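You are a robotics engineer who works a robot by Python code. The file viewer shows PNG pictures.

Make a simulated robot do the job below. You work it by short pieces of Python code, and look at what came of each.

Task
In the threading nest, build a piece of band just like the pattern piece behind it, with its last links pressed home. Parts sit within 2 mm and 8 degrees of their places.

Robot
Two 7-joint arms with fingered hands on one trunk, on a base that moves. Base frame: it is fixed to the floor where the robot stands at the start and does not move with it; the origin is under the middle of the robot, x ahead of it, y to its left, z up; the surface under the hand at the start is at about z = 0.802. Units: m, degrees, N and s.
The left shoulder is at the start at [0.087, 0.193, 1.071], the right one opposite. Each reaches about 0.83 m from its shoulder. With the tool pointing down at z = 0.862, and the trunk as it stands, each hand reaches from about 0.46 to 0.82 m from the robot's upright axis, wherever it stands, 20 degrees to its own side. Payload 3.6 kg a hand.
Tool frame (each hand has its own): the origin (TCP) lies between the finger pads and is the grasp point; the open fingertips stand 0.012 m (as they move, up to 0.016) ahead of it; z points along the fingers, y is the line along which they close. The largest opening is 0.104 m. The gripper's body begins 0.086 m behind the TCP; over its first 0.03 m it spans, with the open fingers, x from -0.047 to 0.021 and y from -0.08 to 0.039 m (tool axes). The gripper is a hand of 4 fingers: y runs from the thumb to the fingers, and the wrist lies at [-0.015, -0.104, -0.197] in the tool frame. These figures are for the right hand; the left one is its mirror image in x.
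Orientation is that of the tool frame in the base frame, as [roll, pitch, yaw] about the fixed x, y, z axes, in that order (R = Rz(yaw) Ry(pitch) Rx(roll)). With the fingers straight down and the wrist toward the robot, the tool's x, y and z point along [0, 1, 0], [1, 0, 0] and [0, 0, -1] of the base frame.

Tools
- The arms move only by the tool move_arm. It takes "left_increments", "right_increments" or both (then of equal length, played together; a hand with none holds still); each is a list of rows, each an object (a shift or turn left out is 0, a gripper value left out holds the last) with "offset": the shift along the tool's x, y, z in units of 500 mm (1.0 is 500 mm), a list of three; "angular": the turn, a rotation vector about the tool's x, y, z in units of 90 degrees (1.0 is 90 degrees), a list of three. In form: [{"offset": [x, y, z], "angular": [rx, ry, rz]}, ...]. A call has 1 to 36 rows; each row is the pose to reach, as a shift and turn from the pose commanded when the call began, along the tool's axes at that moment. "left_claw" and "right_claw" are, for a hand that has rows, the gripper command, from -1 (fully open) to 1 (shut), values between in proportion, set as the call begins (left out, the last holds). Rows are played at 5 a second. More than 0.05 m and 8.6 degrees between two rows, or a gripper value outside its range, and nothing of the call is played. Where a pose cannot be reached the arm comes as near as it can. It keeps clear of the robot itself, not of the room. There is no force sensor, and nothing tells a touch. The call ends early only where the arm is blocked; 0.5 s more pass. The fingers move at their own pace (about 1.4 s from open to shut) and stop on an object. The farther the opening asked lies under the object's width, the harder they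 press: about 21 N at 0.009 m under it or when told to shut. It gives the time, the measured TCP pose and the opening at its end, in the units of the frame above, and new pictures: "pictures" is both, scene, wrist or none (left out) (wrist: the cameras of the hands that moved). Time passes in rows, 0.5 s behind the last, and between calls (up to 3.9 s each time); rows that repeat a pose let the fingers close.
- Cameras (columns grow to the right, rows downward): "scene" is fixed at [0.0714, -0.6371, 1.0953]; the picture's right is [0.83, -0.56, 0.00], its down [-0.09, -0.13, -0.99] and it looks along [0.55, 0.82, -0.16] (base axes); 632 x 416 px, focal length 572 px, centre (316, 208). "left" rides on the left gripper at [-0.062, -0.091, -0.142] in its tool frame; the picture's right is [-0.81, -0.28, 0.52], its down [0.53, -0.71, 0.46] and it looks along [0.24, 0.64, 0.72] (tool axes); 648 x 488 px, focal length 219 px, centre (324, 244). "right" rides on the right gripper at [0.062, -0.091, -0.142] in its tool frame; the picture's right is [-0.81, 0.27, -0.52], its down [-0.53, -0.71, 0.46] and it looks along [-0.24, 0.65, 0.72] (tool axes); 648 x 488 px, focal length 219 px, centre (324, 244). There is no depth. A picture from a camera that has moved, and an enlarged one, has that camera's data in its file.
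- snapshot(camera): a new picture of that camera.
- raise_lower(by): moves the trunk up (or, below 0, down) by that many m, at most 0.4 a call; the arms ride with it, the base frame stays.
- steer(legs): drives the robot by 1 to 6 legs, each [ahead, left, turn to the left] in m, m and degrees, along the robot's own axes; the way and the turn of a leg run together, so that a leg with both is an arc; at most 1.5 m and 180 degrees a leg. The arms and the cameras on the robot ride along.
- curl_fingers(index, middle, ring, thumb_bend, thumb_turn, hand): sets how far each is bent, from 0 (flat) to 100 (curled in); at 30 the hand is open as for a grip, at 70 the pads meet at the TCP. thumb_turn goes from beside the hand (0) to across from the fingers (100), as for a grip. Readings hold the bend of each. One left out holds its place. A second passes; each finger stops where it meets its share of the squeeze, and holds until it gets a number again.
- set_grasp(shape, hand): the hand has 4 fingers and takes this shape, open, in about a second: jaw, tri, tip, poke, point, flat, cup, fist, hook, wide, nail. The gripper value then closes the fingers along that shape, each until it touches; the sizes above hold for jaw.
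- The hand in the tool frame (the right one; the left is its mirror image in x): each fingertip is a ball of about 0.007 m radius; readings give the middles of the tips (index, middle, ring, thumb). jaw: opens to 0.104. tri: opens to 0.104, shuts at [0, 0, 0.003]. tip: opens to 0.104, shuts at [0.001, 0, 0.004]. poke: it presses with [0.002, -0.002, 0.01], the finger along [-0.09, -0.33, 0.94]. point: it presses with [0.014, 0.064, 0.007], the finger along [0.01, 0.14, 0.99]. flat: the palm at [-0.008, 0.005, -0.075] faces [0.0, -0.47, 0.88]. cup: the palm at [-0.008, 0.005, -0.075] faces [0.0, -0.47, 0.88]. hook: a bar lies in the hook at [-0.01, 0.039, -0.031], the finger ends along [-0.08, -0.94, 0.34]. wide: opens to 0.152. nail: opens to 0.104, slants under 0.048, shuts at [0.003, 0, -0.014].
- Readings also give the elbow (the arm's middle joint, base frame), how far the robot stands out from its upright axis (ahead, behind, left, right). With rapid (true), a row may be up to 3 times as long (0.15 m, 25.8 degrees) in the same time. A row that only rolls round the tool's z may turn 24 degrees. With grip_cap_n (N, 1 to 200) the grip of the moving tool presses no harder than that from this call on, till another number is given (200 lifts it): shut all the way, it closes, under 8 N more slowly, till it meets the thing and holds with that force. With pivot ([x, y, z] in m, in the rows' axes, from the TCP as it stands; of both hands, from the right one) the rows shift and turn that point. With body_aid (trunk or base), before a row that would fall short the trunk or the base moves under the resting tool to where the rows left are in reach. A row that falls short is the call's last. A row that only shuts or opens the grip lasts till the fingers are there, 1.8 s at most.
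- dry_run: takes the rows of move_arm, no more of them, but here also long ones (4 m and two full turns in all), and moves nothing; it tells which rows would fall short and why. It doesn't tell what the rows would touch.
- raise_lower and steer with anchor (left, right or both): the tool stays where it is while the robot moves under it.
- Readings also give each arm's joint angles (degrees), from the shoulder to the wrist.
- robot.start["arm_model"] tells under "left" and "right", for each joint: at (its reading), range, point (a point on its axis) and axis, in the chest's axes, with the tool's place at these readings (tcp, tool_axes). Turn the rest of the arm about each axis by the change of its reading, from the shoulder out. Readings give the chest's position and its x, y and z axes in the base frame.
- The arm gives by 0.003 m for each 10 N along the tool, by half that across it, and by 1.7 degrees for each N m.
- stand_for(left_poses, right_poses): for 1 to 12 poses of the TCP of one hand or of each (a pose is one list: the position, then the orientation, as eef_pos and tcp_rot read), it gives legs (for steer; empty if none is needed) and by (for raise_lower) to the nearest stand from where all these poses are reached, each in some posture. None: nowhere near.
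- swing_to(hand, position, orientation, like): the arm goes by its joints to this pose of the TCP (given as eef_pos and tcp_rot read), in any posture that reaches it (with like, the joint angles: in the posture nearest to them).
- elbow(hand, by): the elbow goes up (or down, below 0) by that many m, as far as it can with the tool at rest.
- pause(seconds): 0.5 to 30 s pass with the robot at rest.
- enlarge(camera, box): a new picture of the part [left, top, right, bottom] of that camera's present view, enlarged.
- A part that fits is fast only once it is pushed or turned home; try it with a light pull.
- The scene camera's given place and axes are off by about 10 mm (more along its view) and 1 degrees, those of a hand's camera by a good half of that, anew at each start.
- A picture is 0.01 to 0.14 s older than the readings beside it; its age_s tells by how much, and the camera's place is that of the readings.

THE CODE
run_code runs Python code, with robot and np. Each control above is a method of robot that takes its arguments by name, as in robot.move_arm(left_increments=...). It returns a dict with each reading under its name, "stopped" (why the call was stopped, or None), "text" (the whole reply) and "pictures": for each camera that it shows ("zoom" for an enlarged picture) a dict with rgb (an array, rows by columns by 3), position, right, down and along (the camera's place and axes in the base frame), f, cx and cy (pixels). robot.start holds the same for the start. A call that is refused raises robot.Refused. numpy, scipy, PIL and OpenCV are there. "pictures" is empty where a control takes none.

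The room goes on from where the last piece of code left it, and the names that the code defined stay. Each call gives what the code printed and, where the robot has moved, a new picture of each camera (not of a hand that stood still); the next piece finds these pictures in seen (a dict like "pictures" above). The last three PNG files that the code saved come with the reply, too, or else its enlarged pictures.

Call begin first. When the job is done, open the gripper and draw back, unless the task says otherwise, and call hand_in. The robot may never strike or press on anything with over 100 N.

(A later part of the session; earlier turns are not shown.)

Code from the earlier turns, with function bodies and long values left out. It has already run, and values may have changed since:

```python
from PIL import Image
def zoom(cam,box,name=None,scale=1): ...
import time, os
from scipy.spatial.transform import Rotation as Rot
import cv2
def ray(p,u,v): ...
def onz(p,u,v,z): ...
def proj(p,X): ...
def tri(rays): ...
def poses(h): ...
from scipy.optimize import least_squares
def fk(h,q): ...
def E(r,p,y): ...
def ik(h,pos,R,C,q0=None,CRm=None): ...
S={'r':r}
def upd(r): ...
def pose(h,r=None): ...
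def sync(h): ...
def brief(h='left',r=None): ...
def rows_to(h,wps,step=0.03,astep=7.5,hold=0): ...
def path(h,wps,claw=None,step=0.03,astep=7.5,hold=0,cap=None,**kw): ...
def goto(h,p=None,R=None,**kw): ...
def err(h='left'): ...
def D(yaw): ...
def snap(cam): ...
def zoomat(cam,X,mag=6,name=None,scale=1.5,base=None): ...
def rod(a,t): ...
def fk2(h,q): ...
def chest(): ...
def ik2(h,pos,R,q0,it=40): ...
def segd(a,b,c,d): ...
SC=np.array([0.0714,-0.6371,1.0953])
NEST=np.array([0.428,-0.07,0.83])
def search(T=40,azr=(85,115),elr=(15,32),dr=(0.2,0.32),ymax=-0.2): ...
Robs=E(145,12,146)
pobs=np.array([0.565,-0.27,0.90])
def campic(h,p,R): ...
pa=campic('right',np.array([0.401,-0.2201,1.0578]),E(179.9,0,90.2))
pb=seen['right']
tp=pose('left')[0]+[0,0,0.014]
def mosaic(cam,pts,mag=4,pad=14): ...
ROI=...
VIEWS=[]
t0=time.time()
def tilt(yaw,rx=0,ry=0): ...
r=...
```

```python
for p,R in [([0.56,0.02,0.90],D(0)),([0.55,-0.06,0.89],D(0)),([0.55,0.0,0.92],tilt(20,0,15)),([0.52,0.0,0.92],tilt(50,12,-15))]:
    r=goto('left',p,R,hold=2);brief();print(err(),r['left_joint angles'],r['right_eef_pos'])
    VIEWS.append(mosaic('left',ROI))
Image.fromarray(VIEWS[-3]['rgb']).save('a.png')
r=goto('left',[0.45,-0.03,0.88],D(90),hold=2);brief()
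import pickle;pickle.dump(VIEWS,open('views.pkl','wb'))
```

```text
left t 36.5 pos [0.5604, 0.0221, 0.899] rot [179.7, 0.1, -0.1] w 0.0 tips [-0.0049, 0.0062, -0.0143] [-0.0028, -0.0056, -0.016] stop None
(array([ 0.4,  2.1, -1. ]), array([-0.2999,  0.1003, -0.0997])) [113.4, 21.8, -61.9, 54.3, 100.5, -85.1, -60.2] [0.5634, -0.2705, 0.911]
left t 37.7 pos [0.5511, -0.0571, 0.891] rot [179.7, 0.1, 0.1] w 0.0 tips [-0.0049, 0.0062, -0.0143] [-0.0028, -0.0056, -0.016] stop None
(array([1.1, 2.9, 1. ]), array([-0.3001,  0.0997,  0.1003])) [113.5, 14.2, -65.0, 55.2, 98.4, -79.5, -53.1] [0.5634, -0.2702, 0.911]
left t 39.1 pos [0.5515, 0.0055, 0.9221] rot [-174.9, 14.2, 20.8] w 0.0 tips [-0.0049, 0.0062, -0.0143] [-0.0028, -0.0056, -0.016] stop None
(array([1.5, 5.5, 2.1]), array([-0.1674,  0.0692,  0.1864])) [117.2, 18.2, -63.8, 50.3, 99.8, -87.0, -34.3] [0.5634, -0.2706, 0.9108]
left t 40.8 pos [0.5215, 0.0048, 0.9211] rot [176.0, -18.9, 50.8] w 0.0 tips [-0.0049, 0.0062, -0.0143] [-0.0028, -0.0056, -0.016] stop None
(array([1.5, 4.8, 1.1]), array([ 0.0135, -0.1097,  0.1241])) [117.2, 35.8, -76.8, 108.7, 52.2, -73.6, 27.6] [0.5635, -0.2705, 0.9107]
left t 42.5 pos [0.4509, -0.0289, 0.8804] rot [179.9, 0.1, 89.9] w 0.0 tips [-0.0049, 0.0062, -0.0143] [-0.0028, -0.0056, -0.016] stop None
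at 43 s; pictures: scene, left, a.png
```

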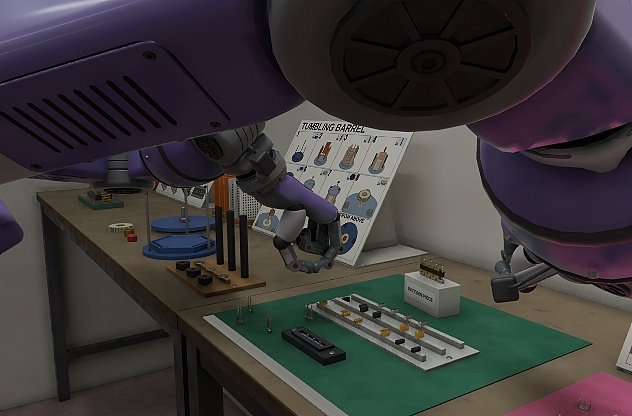

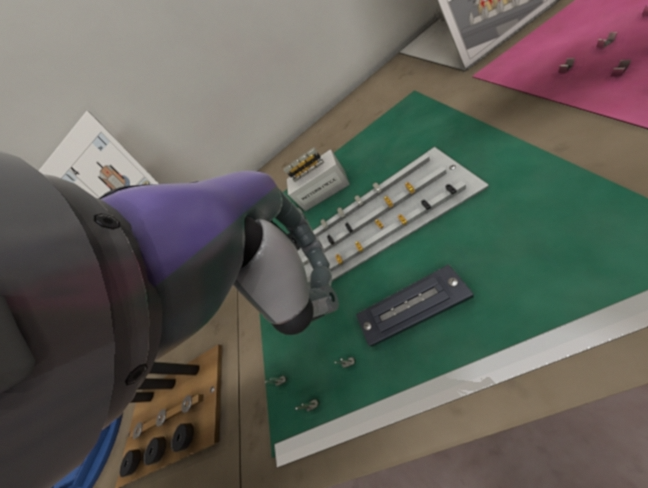

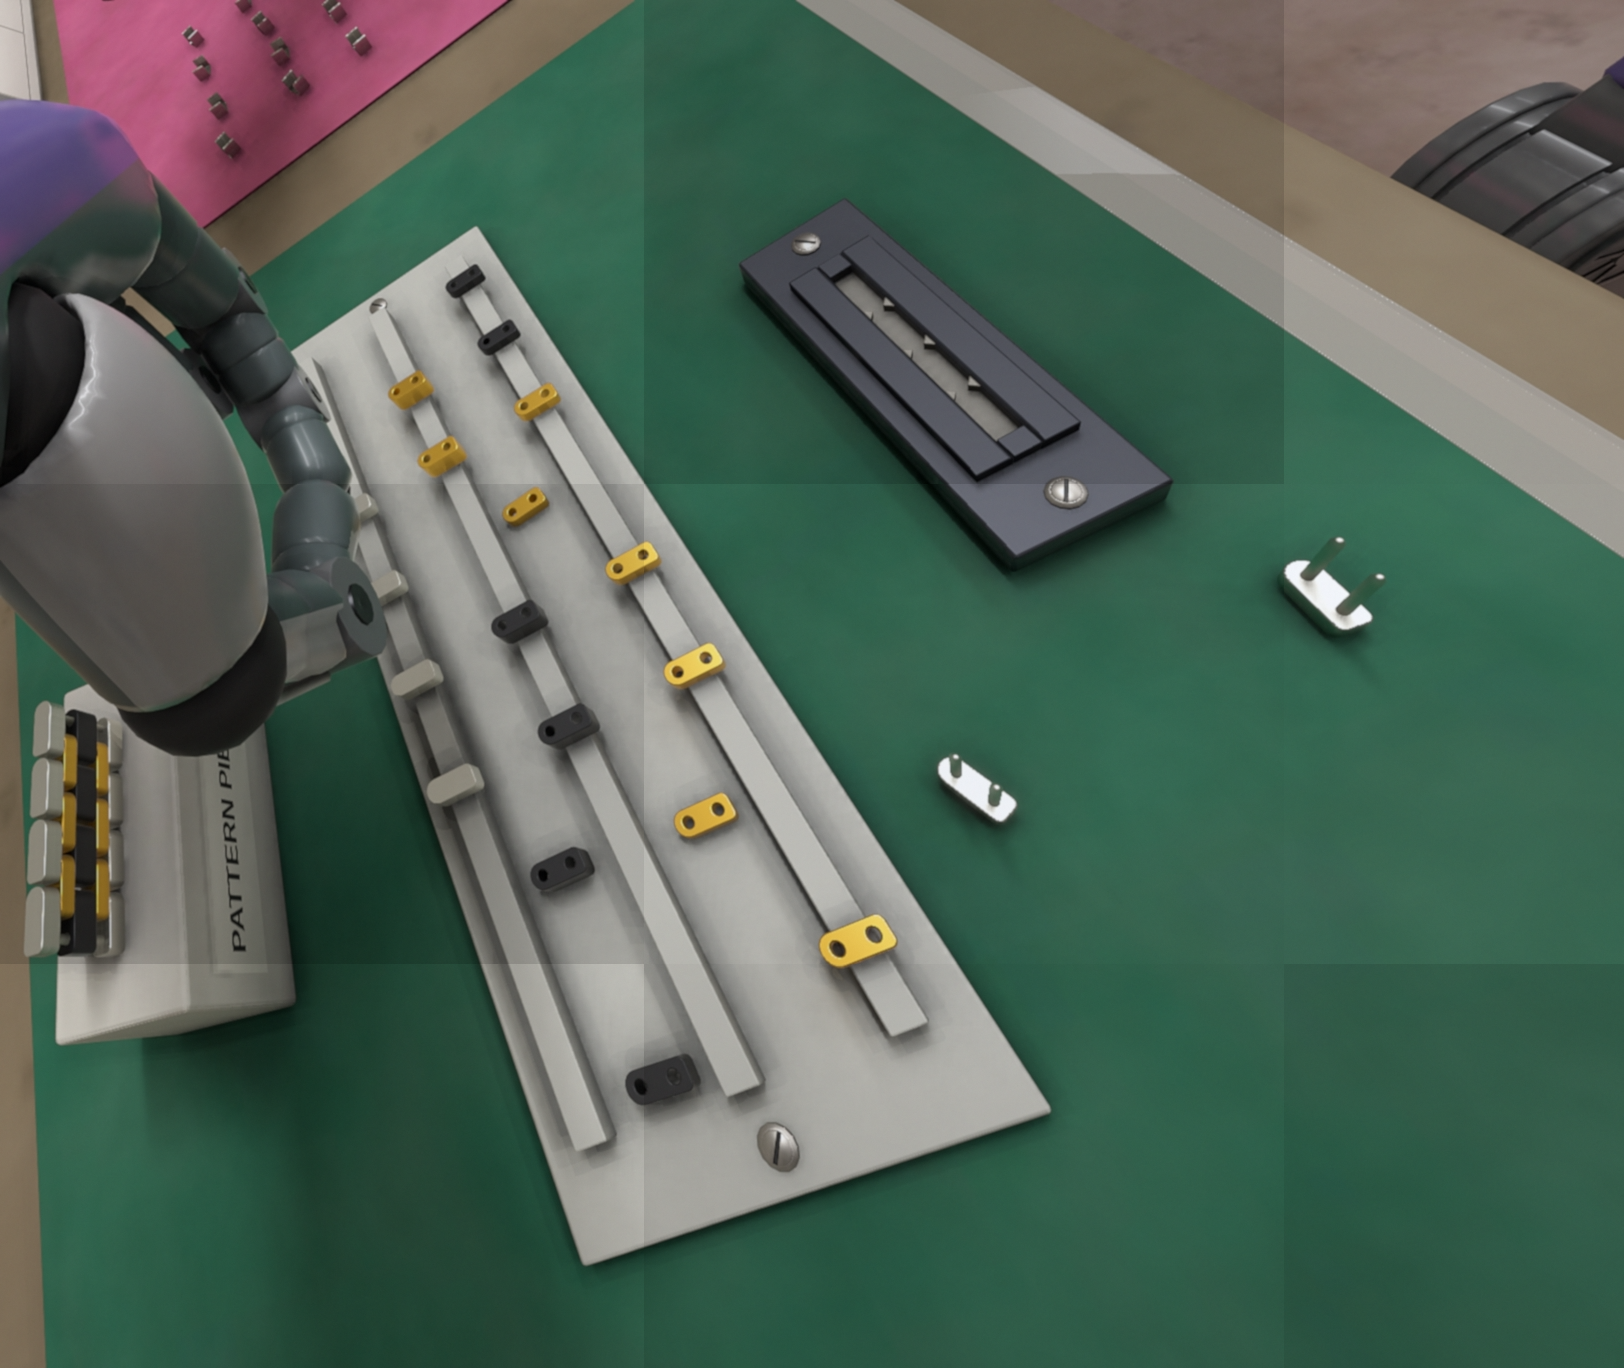

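```python
from scipy.ndimage import map_coordinates, gaussian_filter, gaussian_filter1d
def camM(p): # columns right, down, along
    U,_,Vt=np.linalg.svd(np.array([p['right'],p['down'],p['along']]).T);return U@Vt
def rv(v): return cv2.Rodrigues(np.asarray(v,float))[0]
def corr(p,c):
    M=camM(p);q=dict(p);q['position']=np.array(p['position'])+M@c[:3]*1e-3
    M=M@rv(np.radians(c[3:6]));q['right'],q['down'],q['along']=M.T
    if len(c)>6:q['f']=p['f']*(1+c[6]*1e-2)
    return q
def boxv(b): # cx,cy,yaw,lx,ly,z0,z1 (mm,deg) -> top FL,FR,BR,BL then bottom
    c,s=np.cos(np.radians(b[2])),np.sin(np.radians(b[2]));o=[]
    for z in(b[6],b[5]):
        for u,v in((-1,1),(-1,-1),(1,-1),(1,1)):
            x,y=u*b[3]/2,v*b[4]/2;o.append([b[0]+c*x-s*y,b[1]+s*x+c*y,z])
    return np.array(o)*1e-3
obs=[(2,'t',0,711,277),(2,'t',1,1431,661),(2,'t',2,1755,550),(5,'t',1,1043,345),(5,'t',2,828,200),(10,'t',1,477,227),(10,'t',0,1051,1109),(10,'t',3,586,1265),
(2,'n',0,567,427),(2,'n',1,826,592),(2,'n',2,954,553),(2,'n',3,695,396),(5,'n',0,571,973),(5,'n',1,986,771),(5,'n',2,887,655),(5,'n',3,519,857),(10,'n',0,1172,482),(10,'n',1,847,199),(10,'n',2,740,265),(10,'n',3,1014,556),
(2,'p',0,1307,83),(2,'p',1,1510,175),(2,'p',2,1640,150),(2,'p',5,1506,351),(2,'p',4,1303,248),(5,'p',2,412,212),(5,'p',5,486,351),(5,'p',4,308,458),(5,'p',0,243,388),(10,'p',3,56,1045),(10,'p',4,296,1003)]
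def unpack(x):
    cal=dict(left=x[0:6],right=x[6:12],scene=x[12:18]);zm=x[18]
    B={k:np.r_[x[19+6*i:24+6*i],zm,x[24+6*i]] for i,k in enumerate('tnp')}
    return cal,B
x0=np.r_[np.zeros(18),802,[538,-70,0,88,250,805],[428,-70,0,36,110,814],[640,-60,0,40,80,842]]
def f0(x):
    cal,B=unpack(x);o=[]
    for vi,k,i,u,v in obs:o+=list(proj(corr(VIEWS[vi],cal[VIEWS[vi]['cam']]),boxv(B[k])[i])-[u,v])
    return np.r_[o,x[:18]/np.tile([5,5,5,.6,.6,.6],3)]
s=least_squares(f0,x0);print(unpack(s.x));print(np.round(s.fun,1));x1=s.x
def hull_edges(cam,V):
    uv=proj(cam,V);hi=cv2.convexHull(uv.astype(np.float32),returnPoints=False).ravel()
    return [(hi[i],hi[(i+1)%len(hi)]) for i in range(len(hi))],uv
def draw(p,polys,name=None,crop=None,scale=1,col=(255,0,0)):
    im=p['rgb'];o=np.zeros(2)
    if crop is not None:
        l,t,r_,b_=[int(c) for c in crop];l=max(l,0);t=max(t,0);im=im[t:b_,l:r_];o=np.array([l,t])
    im=cv2.resize(im,None,fx=scale,fy=scale,interpolation=cv2.INTER_CUBIC) if scale!=1 else im.copy()
    for P_ in polys:
        q=((proj(p,P_)-o)*scale-0.5)*16
        cv2.polylines(im,[np.round(q).astype(np.int32)],False,col,1,cv2.LINE_AA,4)
    if name:Image.fromarray(im).save(name)
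    return im
def boxlines(b):
    V=boxv(b);return [V[[0,1,2,3,0]],V[[4,5,6,7,4]]]+[V[[i,i+4]] for i in range(4)]
def sheet(ims,ncol,size,name):
    w,h=size;rows=(len(ims)+ncol-1)//ncol;o=np.zeros((rows*h,ncol*w,3),np.uint8)
    for i,im in enumerate(ims):
        s=min(w/im.shape[1],h/im.shape[0]);t=cv2.resize(im,(int(im.shape[1]*s),int(im.shape[0]*s)),interpolation=cv2.INTER_AREA if s<1 else cv2.INTER_CUBIC)
        o[i//ncol*h:i//ncol*h+t.shape[0],i%ncol*w:i%ncol*w+t.shape[1]]=t
    Image.fromarray(o).save(name)
cal,B=unpack(x1)
sheet([draw(corr(v,cal[v['cam']]),sum([boxlines(b) for b in B.values()],[]),scale=0.5) for v in VIEWS if v['cam']!='scene'],4,(420,380),'a.png')
```

```text
({'left': array([-2.8822,  2.4683,  2.4727, -0.1051, -0.1283, -0.0402]), 'right': array([ 0.,  0., -0., -0., -0.,  0.]), 'scene': array([-5.5126, -2.0352,  3.7911, -0.853 , -0.9822,  0.0192])}, {'t': array([542.608 , -69.5959,   0.1996,  88.4457, 251.8923, 804.0952, 806.504 ]), 'n': array([429.321 , -69.7291,   0.0332,  31.0383,  97.6435, 804.0952, 812.4102]), 'p': array([652.8585, -46.0035,  -7.2342,  37.8075,  82.1913, 804.0952, 847.5764])})
[ 0.1  0.1  1.2 -0.2 -0.4  0.   0.1  1.1 -0.8  1.8 -1.6 -2.4  0.7  0.8 -0.8 -1.   3.   0.3 -2.2 -1.1  0.8  0.1 -2.4  1.2  1.   0.8 -0.6 -1.9 -0.4  1.4  1.8
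 -2.   1.1 -0.2 -0.4 -1.4 -0.8 -1.5 -0.1  2.8  0.2 -0.3  1.  -1.4 -0.1  1.3 -1.4  1.   0.1 -1.  -0.8 -0.9  0.2 -0.1  1.3  0.1  0.4  2.1  0.3  0.4 -1.2 -0.4
 -0.6  0.5  0.5 -0.2 -0.2 -0.1  0.   0.  -0.  -0.  -0.   0.  -1.1 -0.4  0.8 -1.4 -1.6  0. ]
at 43 s; pictures: a.png
```

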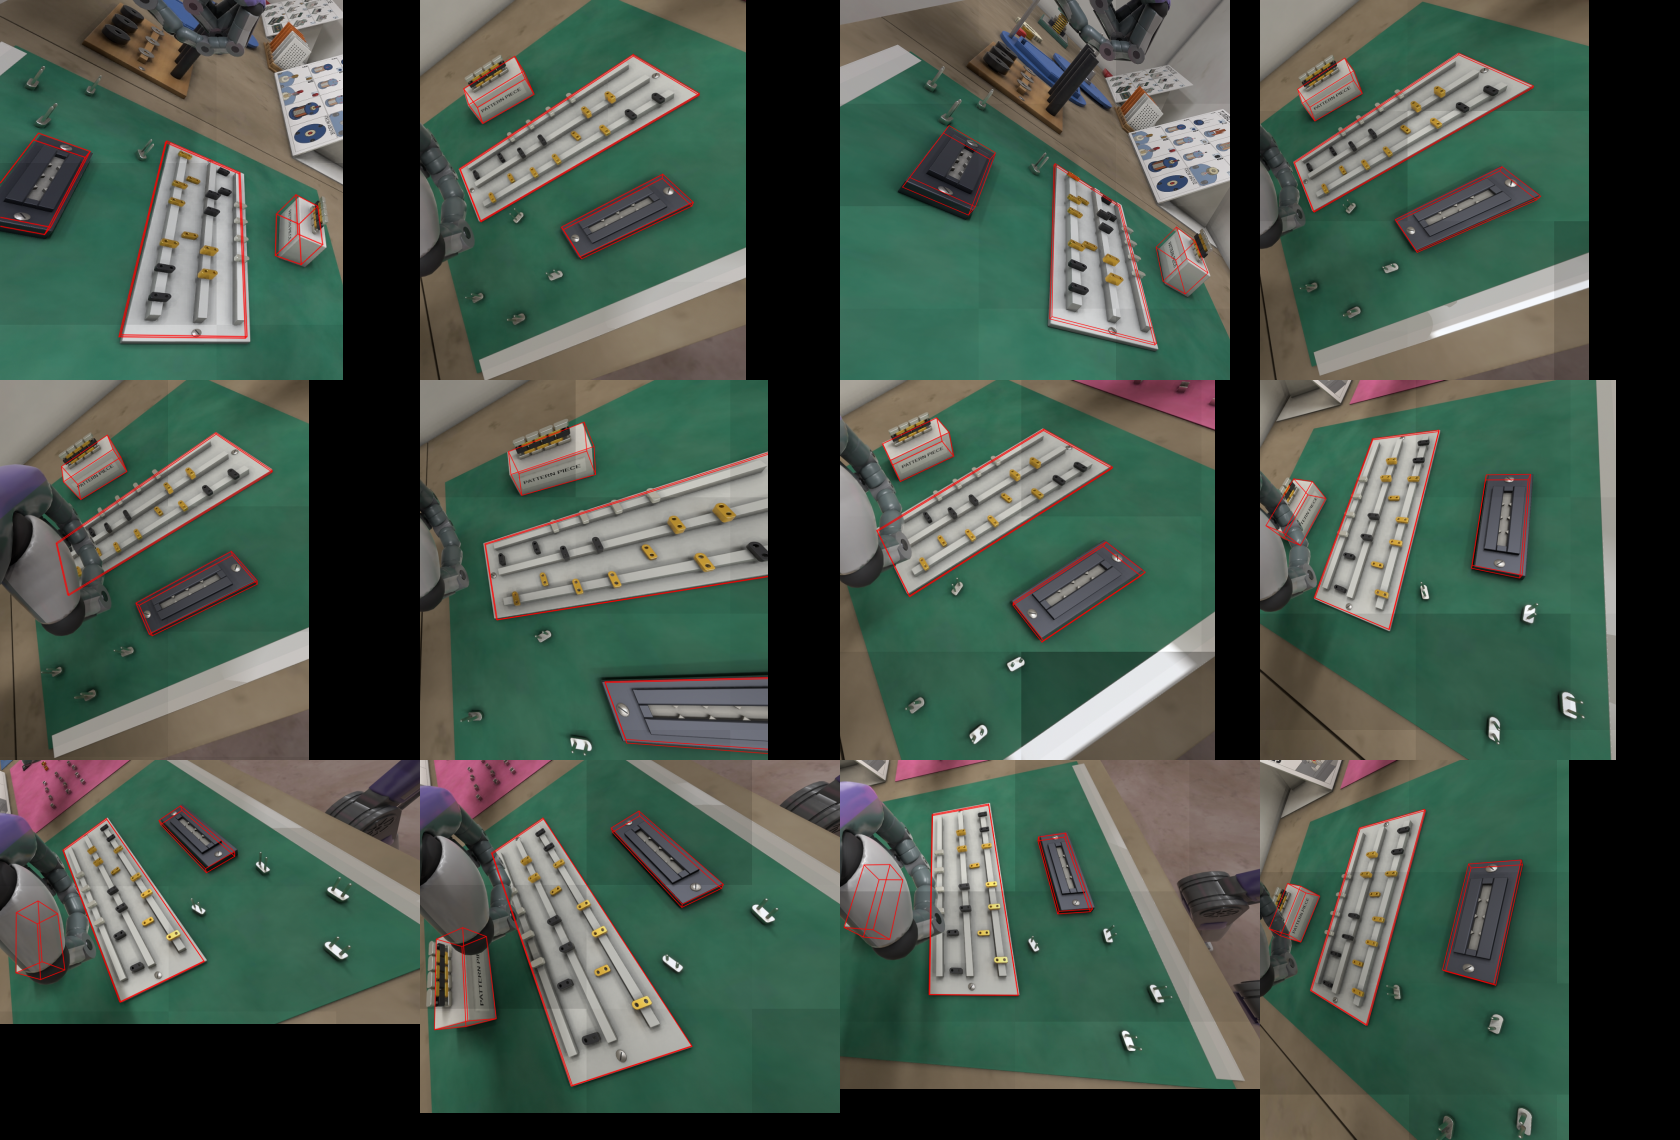

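```python
def samp(im,uv):
    m=(uv-0.5).astype(np.float32);sh=m.shape[:-1]
    o=cv2.remap(im,m.reshape(-1,sh[-1],2),None,cv2.INTER_LINEAR,borderMode=cv2.BORDER_CONSTANT,borderValue=(np.nan,)*4)
    return o.reshape(sh+(im.shape[2:] if im.ndim==3 else ()))
def green(c): return (c[...,1]-0.65*c[...,0]-0.35*c[...,2])/(c.sum(-1)+15)
def fim(v):
    if 'F' not in v:v['F']=cv2.GaussianBlur(v['rgb'].astype(np.float32),(0,0),0.8)
    return v['F']
def box_meas(v,cam,V,W):
    ed,uv=hull_edges(cam,V);c=uv.mean(0);out=[]
    s=np.arange(-W-4,W+4.01,0.5)
    for i,j in ed:
        L=np.linalg.norm(uv[j]-uv[i]);n=int(L/14)
        if n<2:continue
        t=(np.arange(n)+0.5)/n;t=t[(t*L>8)&((1-t)*L>8)]
        if len(t)==0:continue
        d=(uv[j]-uv[i])/L;nr=np.array([d[1],-d[0]]);nr*=np.sign(nr@(uv[i]-c))
        P_=uv[i]+t[:,None]*(uv[j]-uv[i])
        pr=np.mean([samp(fim(v),P_[:,None]+k*d+s[None,:,None]*nr) for k in(-3,0,3)],0);g=green(pr)
        for k in range(len(t)):
            if np.isnan(g[k]).any() or g[k,-4:].mean()<0.13 or g[k,:4].mean()>0.05:continue
            a=np.argmax(g[k]>0.5*(g[k,-4:].mean()+g[k,:4].mean()))
            if a<7 or a>len(s)-8:continue
            ci,co=pr[k,a-7],pr[k,a+7];y=(pr[k,a-7:a+8]-ci)@(co-ci)/((co-ci)@(co-ci))
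            off=s[a+7]-np.trapezoid(np.clip(y,0,1),dx=0.5)
            out.append((i,j,*(P_[k]+off*nr),i<4 and j<4))
    return np.array(out).reshape(-1,5)
NV=len(VIEWS)
def unp2(x):
    cal,B=unpack(x[:37]);return cal,B,x[37:].reshape(NV,6)
def vcam(i,cal,dv): return corr(corr(VIEWS[i],cal[VIEWS[i]['cam']]),dv[i])
x2=np.r_[x1,np.zeros(NV*6)]
for W in(22,12,6,5):
    cal,B,dv=unp2(x2);M={(i,k):box_meas(VIEWS[i],vcam(i,cal,dv),boxv(B[k]),W) for i in range(NV) for k in B}
    def f2(x,ret=False):
        cal,B,dv=unp2(x);o=[];cams=[vcam(i,cal,dv) for i in range(NV)];BV={k:boxv(B[k]) for k in B}
        for (i,k),m in M.items():
            uv=proj(cams[i],BV[k]);a=uv[m[:,0].astype(int)];b=uv[m[:,1].astype(int)];d=b-a;d/=np.linalg.norm(d,axis=1)[:,None]
            e=m[:,2:4]-a;o.append((d[:,0]*e[:,1]-d[:,1]*e[:,0])*np.where(m[:,4],1,0.4))
        if ret:return o
        return np.r_[np.concatenate(o),x[:18]/np.tile([5,5,5,.6,.6,.6],3),(dv/[.15,.15,.15,.03,.03,.03]).ravel()]
    s=least_squares(f2,x2,loss='soft_l1',f_scale=1.0,max_nfev=15);x2=s.x
    print(W,len(s.fun),np.median(np.abs(s.fun)))
cal,B,dv=unp2(x2);print(cal,B,dv,sep='\n')
print([(k,len(o),round(float(np.std(o)),2)) for k,o in zip(M,f2(x2,True)) if len(o)])
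def ortho(p,c,z,size,res):
    # top-down, x up, y left; c,size in mm
    h,w=int(size[0]/res),int(size[1]/res)
    X=c[0]-(np.arange(h)+0.5-h/2)*res;Y=c[1]-(np.arange(w)+0.5-w/2)*res
    G=np.stack(np.broadcast_arrays(X[:,None],Y[None,:],z),-1)*1e-3
    return cv2.remap(p['rgb'],(proj(p,G)-0.5).astype(np.float32),None,cv2.INTER_CUBIC)
CAMS=[vcam(i,cal,dv) for i in range(NV)]
Image.fromarray(np.vstack([ortho(CAMS[i],(543,-60),818,(90,230),0.15) for i in(10,6)])).save('a.png')
```

```text
22 3000 0.27786948689514546
12 3050 0.21762714280967116
6 2963 0.18174651743156006
5 2882 0.16548800010254183
{'left': array([-3.9183,  5.2507, -0.933 ,  0.2   , -0.2864, -0.1661]), 'right': array([-0.4997, -4.5263,  3.2609,  0.076 , -0.4673, -0.2009]), 'scene': array([ 8.5057, -1.3965,  8.8165, -0.8856, -2.0931,  0.6027])}
{'t': array([542.8167, -68.1391,   0.1292,  89.8623, 255.6566, 804.3077, 807.0494]), 'n': array([428.055 , -68.4229,   0.0697,  31.6766,  99.7057, 804.3077, 812.7274]), 'p': array([654.2874, -44.0543,  -7.4025,  39.0996,  83.5475, 804.3077, 848.0148])}
[[-0.3278  0.0233 -0.2423 -0.0254 -0.0684  0.0115]
 [ 0.0804 -0.1499 -0.331   0.0331  0.0124  0.001 ]
 [ 0.004  -0.0013  0.0037 -0.0012 -0.0014  0.0011]
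 [ 0.3222 -0.0265  0.2606  0.0258  0.0572 -0.0121]
 [-0.175   0.1159 -0.064  -0.0094 -0.0039  0.0476]
 [ 0.3608  0.0404  0.5041 -0.03   -0.0083 -0.0102]
 [-0.0045 -0.284   0.0105  0.0899 -0.0281 -0.1037]
 [-0.0233  0.3568 -1.2293 -0.0215  0.0679  0.0091]
 [-0.148  -0.6019  1.2039  0.0282 -0.0633  0.024 ]
 [-0.0128  1.0628  0.4462 -0.013  -0.0204  0.066 ]
 [ 0.4687 -0.9691 -1.3547  0.0404  0.091  -0.0268]
 [ 0.0522  0.8005  0.1002 -0.0796 -0.0147 -0.0251]
 [-0.5555 -0.0298 -0.037  -0.0076  0.0314 -0.0039]]
[((0, 't'), 112, 0.47), ((0, 'n'), 37, 0.57), ((0, 'p'), 25, 0.17), ((1, 't'), 127, 0.16), ((1, 'n'), 68, 1.19), ((1, 'p'), 22, 0.09), ((2, 't'), 89, 1.26), ((2, 'n'), 27, 0.57), ((2, 'p'), 7, 0.14), ((3, 't'), 134, 0.32), ((3, 'n'), 53, 0.71), ((3, 'p'), 27, 0.14), ((4, 't'), 164, 0.09), ((4, 'n'), 95, 1.1), ((4, 'p'), 29, 0.1), ((5, 't'), 103, 0.13), ((5, 'n'), 60, 0.53), ((5, 'p'), 23, 0.11), ((6, 't'), 184, 0.42), ((6, 'n'), 106, 0.24), ((6, 'p'), 44, 0.11), ((7, 't'), 117, 0.48), ((7, 'n'), 72, 0.71), ((7, 'p'), 28, 0.06), ((8, 't'), 146, 0.68), ((8, 'n'), 63, 0.25), ((8, 'p'), 19, 0.35), ((9, 't'), 109, 0.18), ((9, 'n'), 29, 1.28), ((9, 'p'), 4, 0.46), ((10, 't'), 165, 0.09), ((10, 'n'), 49, 0.98), ((10, 'p'), 36, 0.1), ((11, 't'), 108, 0.16), ((11, 'n'), 41, 1.31), ((11, 'p'), 3, 0.53), ((12, 't'), 146, 0.11), ((12, 'n'), 95, 1.37), ((12, 'p'), 20, 0.21)]
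at 43 s; pictures: a.png
```

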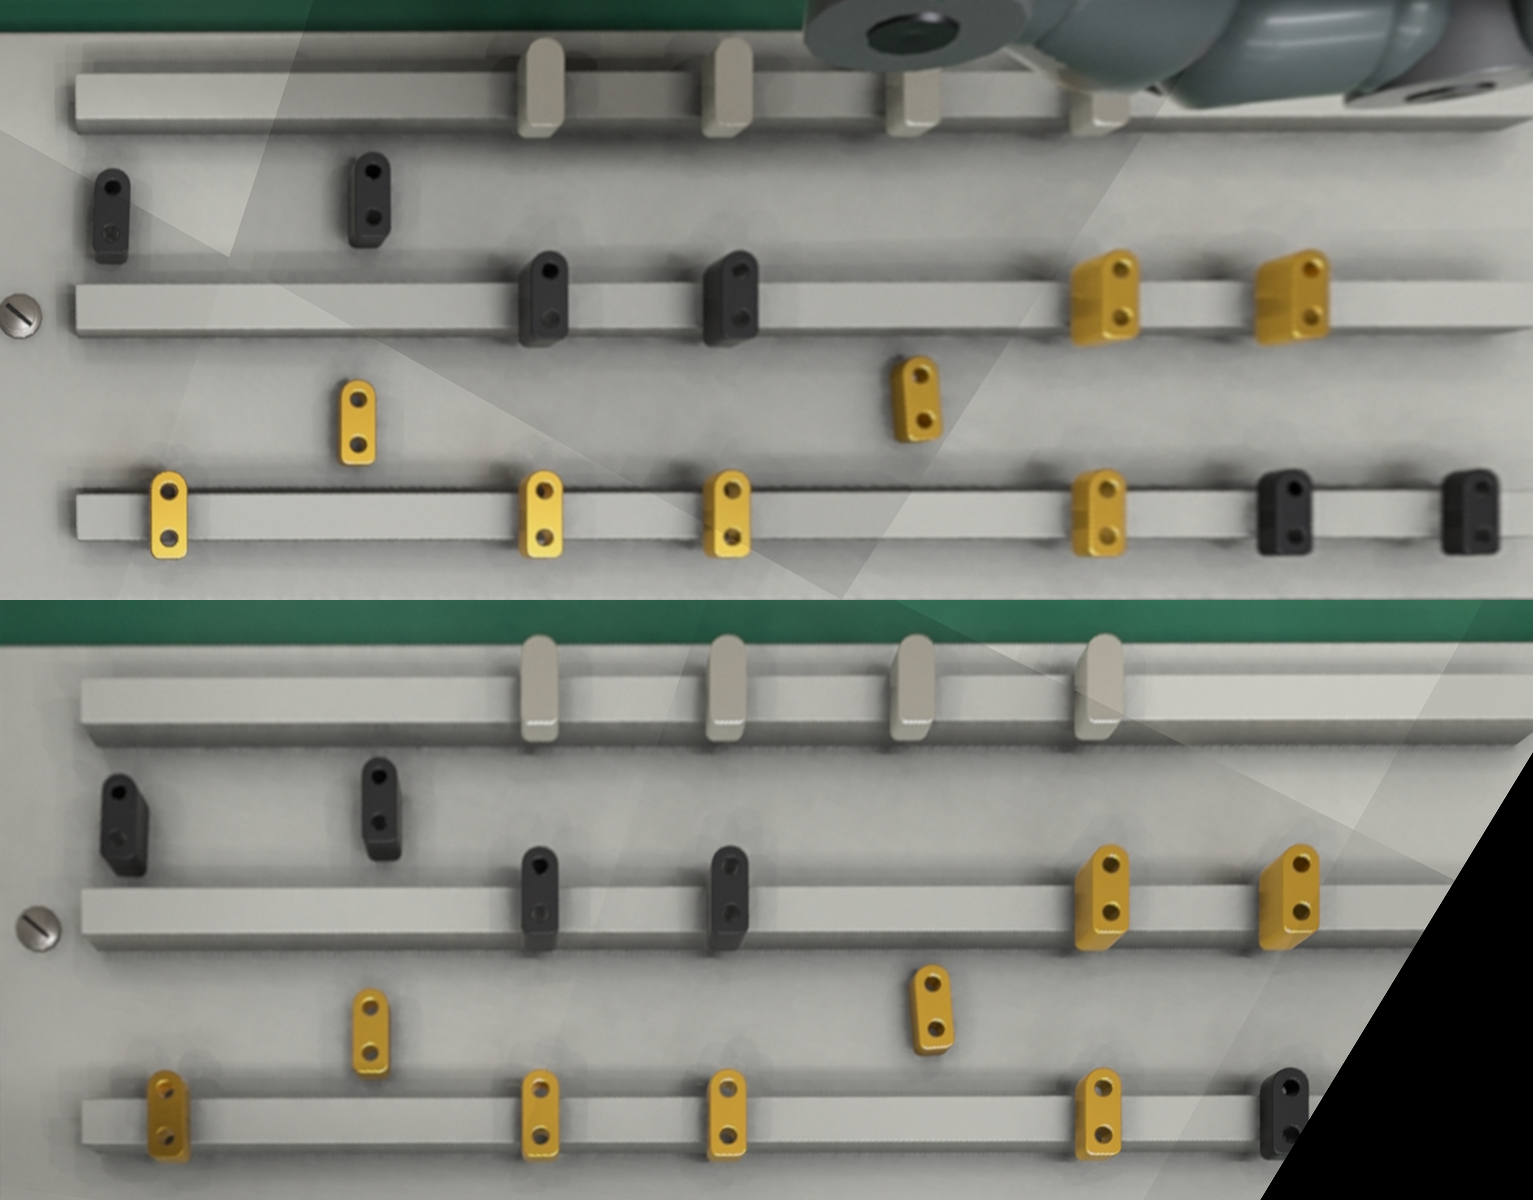

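```python
def cam_now(p,cam): 
    q=corr(p,cal[cam]);q['cam']=cam;return q
sync('left')
r=goto('left',[0.50,0.03,0.90],D(90));r=goto('left',[0.66,0.05,0.88],D(90),hold=2);brief();print(r['left_joint angles'])
z=cam_now(zoomat('left',[0.654,-0.044,0.862],6,'a.png'),'left');PAT=[z]
r=goto('left',[0.56,0.03,0.89],D(90));r=goto('left',[0.51,0.01,0.87],D(90),hold=2);brief()
z=cam_now(zoomat('left',[0.654,-0.044,0.862],6),'left');PAT.append(z)
zn=mosaic('left',[[0.41,-0.12,0.81],[0.445,-0.12,0.81],[0.41,-0.015,0.81],[0.445,-0.015,0.81]],mag=6,pad=5);zn=cam_now(zn,'left')
Image.fromarray(np.vstack([ortho(zn,(428,-68.4),815,(24,80),0.06),ortho(PAT[0],(654,-44),872,(30,80),0.06)])).save('b.png')
Image.fromarray(z['rgb']).resize((972,732),Image.LANCZOS).save('c.png')
```

```text
left t 45.3 pos [0.66, 0.0524, 0.8795] rot [-179.8, 0.4, 89.7] w 0.0 tips [-0.0049, 0.0062, -0.0143] [-0.0028, -0.0056, -0.016] stop None
[114.5, 20.0, -71.2, 61.3, 51.7, -70.1, 40.6]
left t 47.4 pos [0.5068, 0.0117, 0.8707] rot [180.0, 0.3, 89.8] w 0.0 tips [-0.0049, 0.0062, -0.0143] [-0.0028, -0.0056, -0.016] stop None
at 47 s; pictures: scene, left, a.png, b.png, c.png
```

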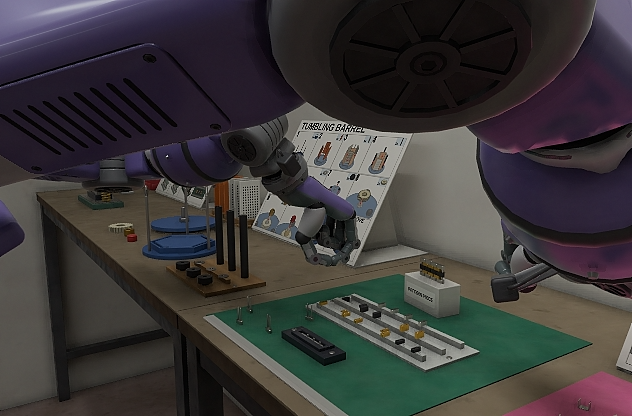

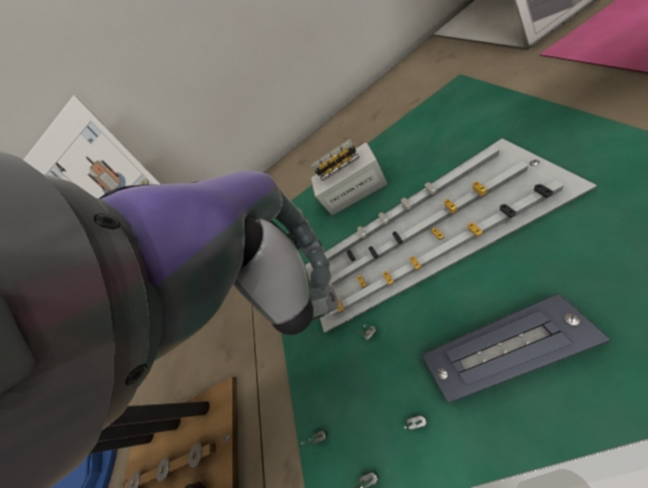

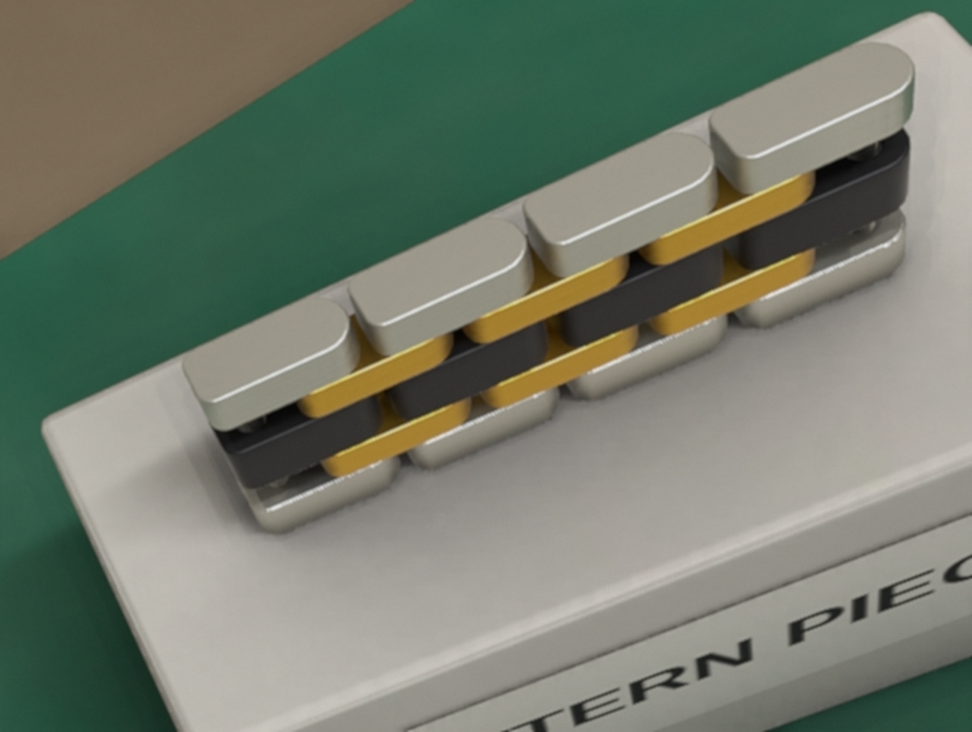

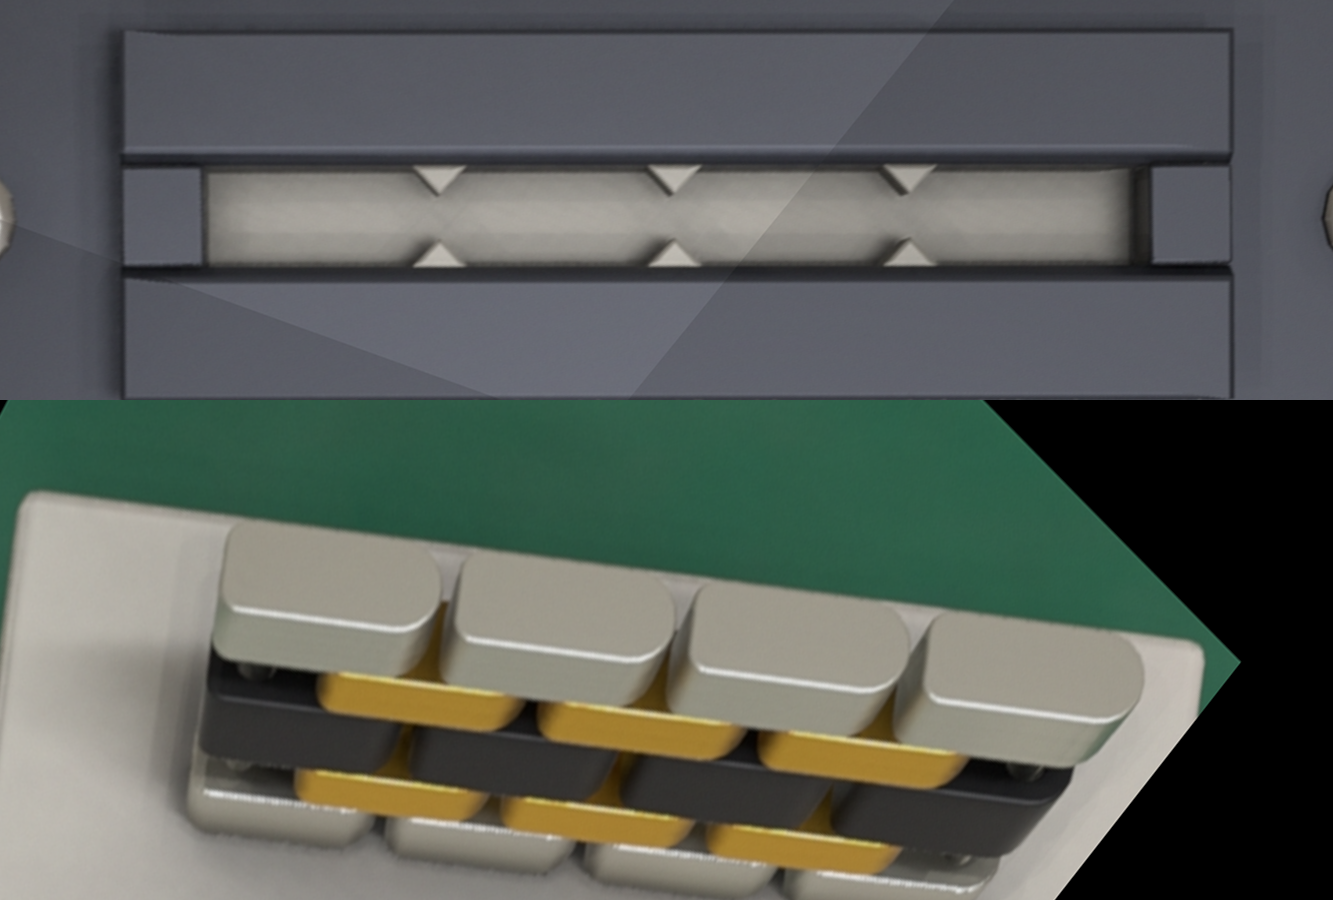

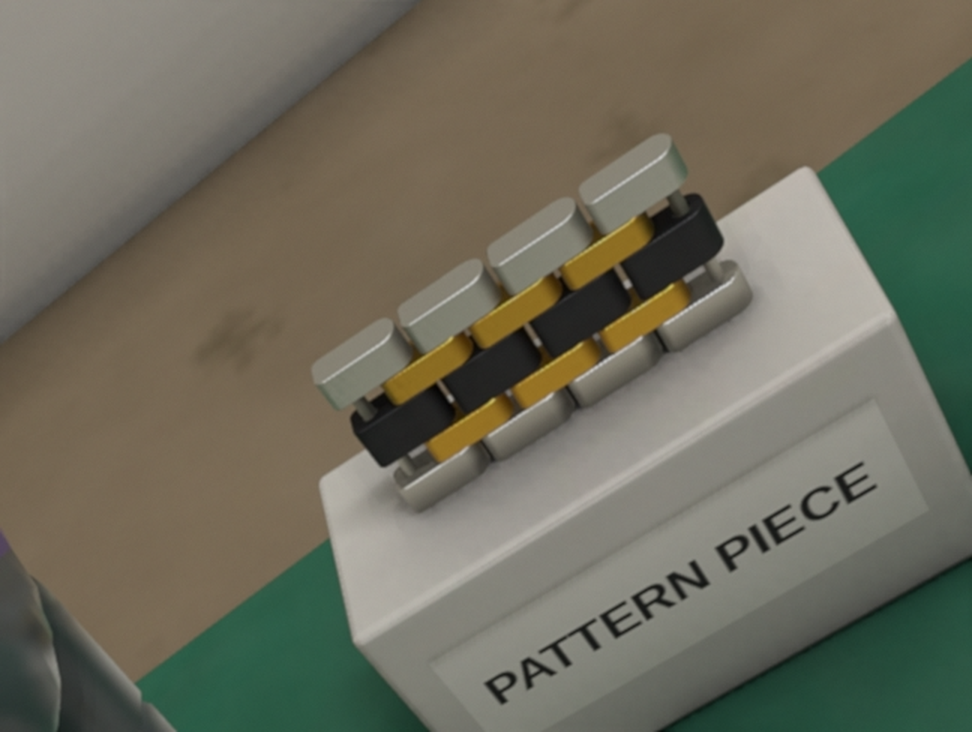

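```python
qL=np.array(S['r']['left_joint angles'])
def sweep(p,y0,y1):
    q=qL.copy()
    for y in np.linspace(y0,y1,7):
        q,e,m,pts=ik2('left',p,D(y),q)
    return np.round(q),round(e,1),round(m),pts[3]
for p in([0.428,-0.047,0.83],[0.428,-0.09,0.83]):
    print('nest -90',sweep(p,90,-90));print('nest 90',sweep(p,90,90))
for p in([0.51,0.03,0.80],[0.51,-0.112,0.80],[0.575,-0.112,0.80],[0.556,0.038,0.80]):
    print('tray 180',sweep(p,90,180));print('tray 0',sweep(p,90,0))
```

```text
nest -90 (array([ 119.,    5.,  -92.,   55.,  117., -108., -126.]), np.float64(0.0), 7, array([0.3279, 0.1411, 1.0525]))
nest 90 (array([117.,  27., -93., 118.,  45., -89.,  93.]), np.float64(0.0), 26, array([0.3054, 0.2564, 1.0437]))
nest -90 (array([ 118.,   -4.,  -91.,   46.,  115., -110., -126.]), np.float64(0.0), 5, array([0.3239, 0.0944, 1.0489]))
nest 90 (array([119.,  18., -95., 113.,  46., -90.,  96.]), np.float64(0.0), 25, array([0.3196, 0.2135, 1.0506]))
tray 180 (array([ 126.,    6., -110.,   67.,   81., -105.,  150.]), np.float64(0.0), 10, array([0.329 , 0.148 , 1.0791]))
tray 0 (array([ 99.,  31., -62.,  73.,  96., -75., -56.]), np.float64(0.0), 40, array([0.2764, 0.281 , 0.974 ]))
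tray 180 (array([ 114.,  -23.,  -91.,   18.,   58., -110.,  133.]), np.float64(54.1), 0, array([ 0.288 , -0.0057,  1.0328]))
tray 0 (array([102.,  12., -66.,  65.,  89., -70., -46.]), np.float64(0.0), 35, array([0.3085, 0.1834, 0.9751]))
tray 180 (array([ 113.,  -16.,  -79.,   22.,   42., -110.,  130.]), np.float64(130.7), 5, array([ 0.2899, -0.0052,  1.0443]))
tray 0 (array([110.,  -5., -58.,  24.,  89., -75., -70.]), np.float64(0.0), 18, array([0.3188, 0.0914, 1.0178]))
tray 180 (array([ 120.,    1., -103.,   48.,   71., -105.,  136.]), np.float64(0.0), 10, array([0.3273, 0.1201, 1.054 ]))
tray 0 (array([103.,  23., -60.,  54.,  96., -80., -67.]), np.float64(0.0), 35, array([0.2987, 0.2398, 0.9859]))
at 47 s; pictures: none, as the robot has not moved
```

```python
chest0=chest
def evalstand(dx,dy,dz,hd):
    global chest
    C,CRm=chest0();b=np.array([-0.067,-0.0507,0]);Rz=E(0,0,hd)
    chest=lambda:(b+[dx,dy,dz]+Rz@(C-b),Rz@CRm)
    o=[]
    for p,y,q0 in[([0.428,-0.09,0.81],-90,[118,-4,-91,46,115,-100,-126]),([0.385,0.053,0.80],-90,[118,-4,-91,46,115,-100,-126]),([0.51,0.03,0.80],0,[99,31,-62,73,96,-75,-56]),([0.575,-0.112,0.80],0,[110,-5,-58,24,89,-75,-70])]:
        q,e,m,pts=ik2('left',p,D(y),q0);o.append('%.0f/%.0f(q4 %.0f)'%(e,m,q[3]))
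    q,e,m,pts=ik2('right',pobs,Robs,[147,55,-135,87,36,32,47]);o.append('R %.0f/%.0f los %.3f'%(e,m,segd(pts[3],pts[5],SC,NEST)))
    chest=chest0;return o
for st in[(0,0,0,0),(0,0,0.08,0),(0.07,0,0,0),(0.07,0,0.08,0),(0.1,0,0.08,0),(0.07,-0.05,0.08,0),(0.07,0,0.08,-15),(0.07,0,0,-15),(0.1,0,0.12,-15),(0.1,0.05,0.08,-20)]:
    print(st,evalstand(*st))
```

```text
(0, 0, 0, 0) ['0/6(q4 44)', '0/13(q4 82)', '0/40(q4 73)', '0/18(q4 24)', 'R 0/58 los 0.025']
(0, 0, 0.08, 0) ['0/9(q4 32)', '0/17(q4 75)', '0/44(q4 66)', '14/17(q4 22)', 'R 0/58 los 0.069']
(0.07, 0, 0, 0) ['0/15(q4 74)', '0/18(q4 102)', '0/44(q4 96)', '0/36(q4 67)', 'R 0/40 los 0.046']
(0.07, 0, 0.08, 0) ['0/18(q4 67)', '0/22(q4 95)', '0/49(q4 89)', '0/33(q4 59)', 'R 0/46 los 0.086']
(0.1, 0, 0.08, 0) ['0/21(q4 76)', '0/24(q4 103)', '0/47(q4 97)', '0/37(q4 71)', 'R 0/39 los 0.095']
(0.07, -0.05, 0.08, 0) ['0/19(q4 75)', '0/21(q4 98)', '0/47(q4 89)', '0/40(q4 64)', 'R 0/41 los 0.112']
(0.07, 0, 0.08, -15) ['0/23(q4 85)', '0/25(q4 108)', '0/42(q4 102)', '0/51(q4 79)', 'R 0/51 los 0.072']
(0.07, 0, 0, -15) ['0/20(q4 91)', '0/20(q4 115)', '0/36(q4 108)', '0/46(q4 86)', 'R 0/50 los 0.043']
(0.1, 0, 0.12, -15) ['0/27(q4 89)', '0/29(q4 110)', '0/40(q4 104)', '0/56(q4 83)', 'R 0/51 los 0.096']
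(0.1, 0.05, 0.08, -20) ['0/27(q4 90)', '0/29(q4 115)', '0/32(q4 112)', '0/55(q4 88)', 'R 0/55 los 0.063']
at 47 s; pictures: none, as the robot has not moved
```

```python
r=upd(robot.raise_lower(by=0.08));brief();brief('right')
r=upd(robot.steer(legs=[[0.055,-0.015,-12]]));print(r['text'])
sync('left');sync('right')
rows=rows_to('right',[([0.565,-0.28,0.97],Robs),([0.565,-0.27,0.91],Robs)])
print(robot.dry_run(right_increments=rows)['text'])
rows=rows_to('left',[([0.44,-0.03,0.92],D(0)),([0.43,-0.05,0.92],D(-90))])
print(len(rows),robot.dry_run(left_increments=rows)['text'])
```

```text
left t 49.0 pos [0.5106, 0.0126, 0.9488] rot [-179.9, 0.0, 90.2] w 0.0 tips [-0.0049, 0.0062, -0.0143] [-0.0028, -0.0056, -0.016] stop None
right t 49.0 pos [0.5643, -0.2693, 0.99] rot [145.1, 12.1, 146.0] w 0.0 tips [0.0051, -0.0055, -0.0578] [0.0195, 0.0177, -0.0195] stop None
time_s: 50.5
left_eef_pos: [0.5641, -0.1278, 0.9509]
left_tcp_rot: [179.9, 0.0, 78.6]
left_gripper_width: 0.0
left_shape: nail
left_bend: [76.0, 100.0, 100.0, 51.0, 100.0]
left_fingertips: [[-0.0049, 0.0062, -0.0143], [0.008, -0.003, -0.0575], [0.0248, -0.0054, -0.0643], [-0.0028, -0.0056, -0.016]]
left_joint angles: [85.8, 21.4, -47.5, 103.2, 29.2, -100.2, 49.9]
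left_elbow: [0.3681, 0.143, 1.0111]
right_eef_pos: [0.5614, -0.4132, 0.99]
right_tcp_rot: [144.9, 12.0, 134.2]
right_gripper_width: 0.0
right_shape: fist
right_bend: [100.0, 100.0, 100.0, 86.0, 85.0]
right_fingertips: [[0.0051, -0.0055, -0.0578], [-0.0087, -0.0075, -0.0581], [-0.0246, -0.0097, -0.0617], [0.0195, 0.0177, -0.0195]]
right_joint angles: [128.4, 60.9, -115.2, 83.6, -0.1, 29.8, 74.8]
right_elbow: [0.1317, -0.5622, 1.1721]
trunk travel left (down, up): [-0.389, 0.147]
robot x, y, heading: [-0.0173, -0.0694, -11.5]
stands out: [0.661, 0.261, 0.358, 0.521]
chest position: [0.0386, -0.0822, 1.1648]
chest axes: [[0.8558, -0.1755, -0.4867], [0.201, 0.9796, 0.0002], [0.4767, -0.098, 0.8736]]
every row is in reach
right fingertips at the last pose, as now bent (base frame): [[0.532, -0.294, 0.953], [0.542, -0.303, 0.955], [0.552, -0.316, 0.96], [0.546, -0.255, 0.933]]
23 every row is in reach
left fingertips at the last pose, as now bent (base frame): [[0.425, -0.044, 0.933], [0.433, -0.057, 0.976], [0.435, -0.074, 0.983], [0.436, -0.046, 0.935]]
at 50 s; pictures: scene, right, left
```

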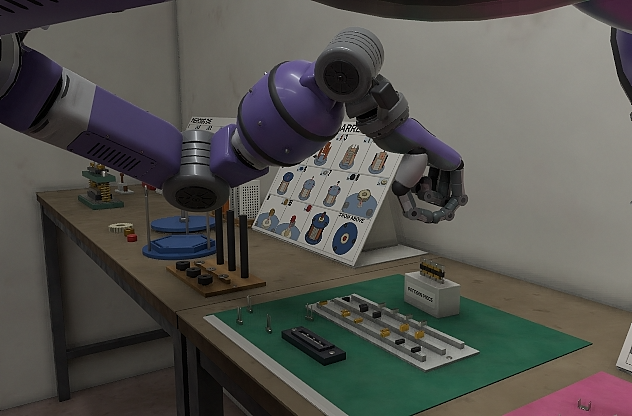

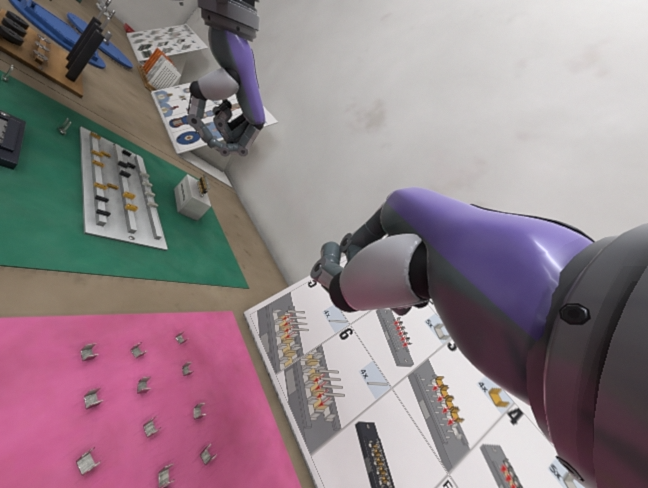

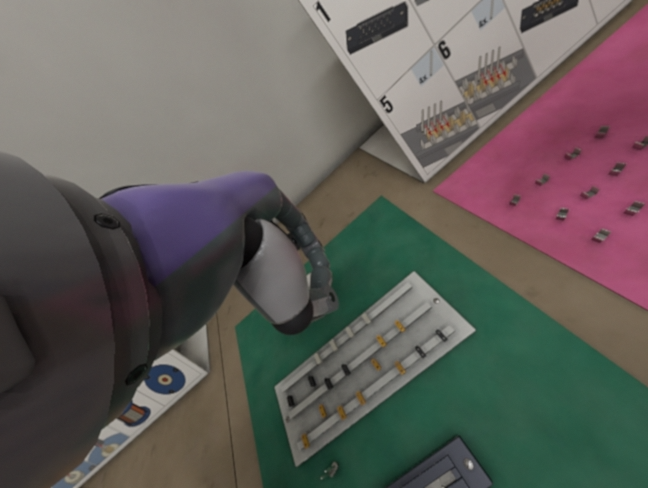

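```python
path('left',[([0.44,-0.03,0.93],D(0)),([0.43,-0.05,0.92],D(-90))]);brief();print(S['r']['left_joint angles'],S['r']['left_elbow'])
pobs=np.array([0.585,-0.262,0.88])
box=np.array([[x,y,z] for x in(-0.047,0.028) for y in(-0.052,0.041) for z in(-0.129,-0.012)])@Robs.T+pobs;print(box.min(0),box.max(0))
sync('right')
r=path('right',[([0.575,-0.28,0.97],Robs),(pobs,Robs)]);brief('right');print(r['right_elbow'],r['right_joint angles'])
r=upd(robot.elbow(hand='right',by=0.1));brief('right');print(r['right_elbow'],r['right_joint angles'])
sync('left');r=goto('left',[0.428,-0.068,0.85],D(-90),claw=0.85,hold=4,step=0.02);print(r['text'])
tp=pose('left')[0]+[0,0,0.014]
a=zoomat('right',tp,6,'a.png');b=zoomat('scene',tp,6,'b.png')
```

```text
left t 55.4 pos [0.4286, -0.0489, 0.9183] rot [179.7, -0.2, -90.3] w 0.0 tips [-0.0049, 0.0062, -0.0143] [-0.0028, -0.0056, -0.016] stop None
[103.6, 31.4, -74.5, 87.9, 112.4, -110.0, -106.2] [0.39, 0.1828, 1.0883]
[ 0.484  -0.3755  0.8546] [ 0.6323 -0.2207  1.0161]
right t 57.6 pos [0.5853, -0.2654, 0.8815] rot [145.1, 11.9, 145.9] w 0.0 tips [0.0051, -0.0055, -0.0578] [0.0195, 0.0177, -0.0195] stop None
[0.2149, -0.5087, 1.0979] [107.0, 42.5, -103.3, 76.4, 1.9, 26.6, 61.8]
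right t 59.2 pos [0.5859, -0.2664, 0.8824] rot [144.9, 12.0, 145.8] w 0.0 tips [0.0051, -0.0055, -0.0578] [0.0195, 0.0177, -0.0195] stop None
[0.2584, -0.4717, 1.176] [129.2, 31.2, -144.5, 77.1, 59.7, 38.1, 25.9]
time_s: 60.9
left_eef_pos: [0.4285, -0.0676, 0.8507]
left_tcp_rot: [-179.5, 0.2, -90.1]
left_gripper_width: 0.0084
left_shape: nail
left_bend: [74.0, 93.0, 95.0, 50.0, 100.0]
left_fingertips: [[-0.0027, 0.0116, -0.0136], [0.0085, -0.0046, -0.0471], [0.0256, -0.0074, -0.0544], [-0.0017, -0.0126, -0.015]]
left_joint angles: [102.6, 28.4, -84.8, 83.2, 109.6, -100.5, -111.8]
left_elbow: [0.3888, 0.1682, 1.0769]
right_eef_pos: [0.5859, -0.2661, 0.8819]
right_tcp_rot: [145.2, 12.0, 145.9]
right_gripper_width: 0.0
right_shape: fist
right_bend: [100.0, 100.0, 100.0, 86.0, 85.0]
right_fingertips: [[0.0051, -0.0055, -0.0578], [-0.0087, -0.0075, -0.0581], [-0.0246, -0.0097, -0.0617], [0.0195, 0.0177, -0.0195]]
right_joint angles: [128.2, 30.9, -144.4, 76.5, 59.6, 38.3, 25.9]
right_elbow: [0.2569, -0.4725, 1.1785]
left joints allow a turn about the tool's z of: [80.0, -250.0]
trunk travel left (down, up): [-0.389, 0.147]
robot x, y, heading: [-0.0171, -0.0695, -11.5]
stands out: [0.658, 0.261, 0.384, 0.415]
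chest position: [0.0386, -0.0818, 1.1661]
chest axes: [[0.8565, -0.1761, -0.4851], [0.2014, 0.9795, 0.0], [0.4752, -0.0977, 0.8744]]
at 61 s; pictures: scene, right, left, a.png, b.png
```

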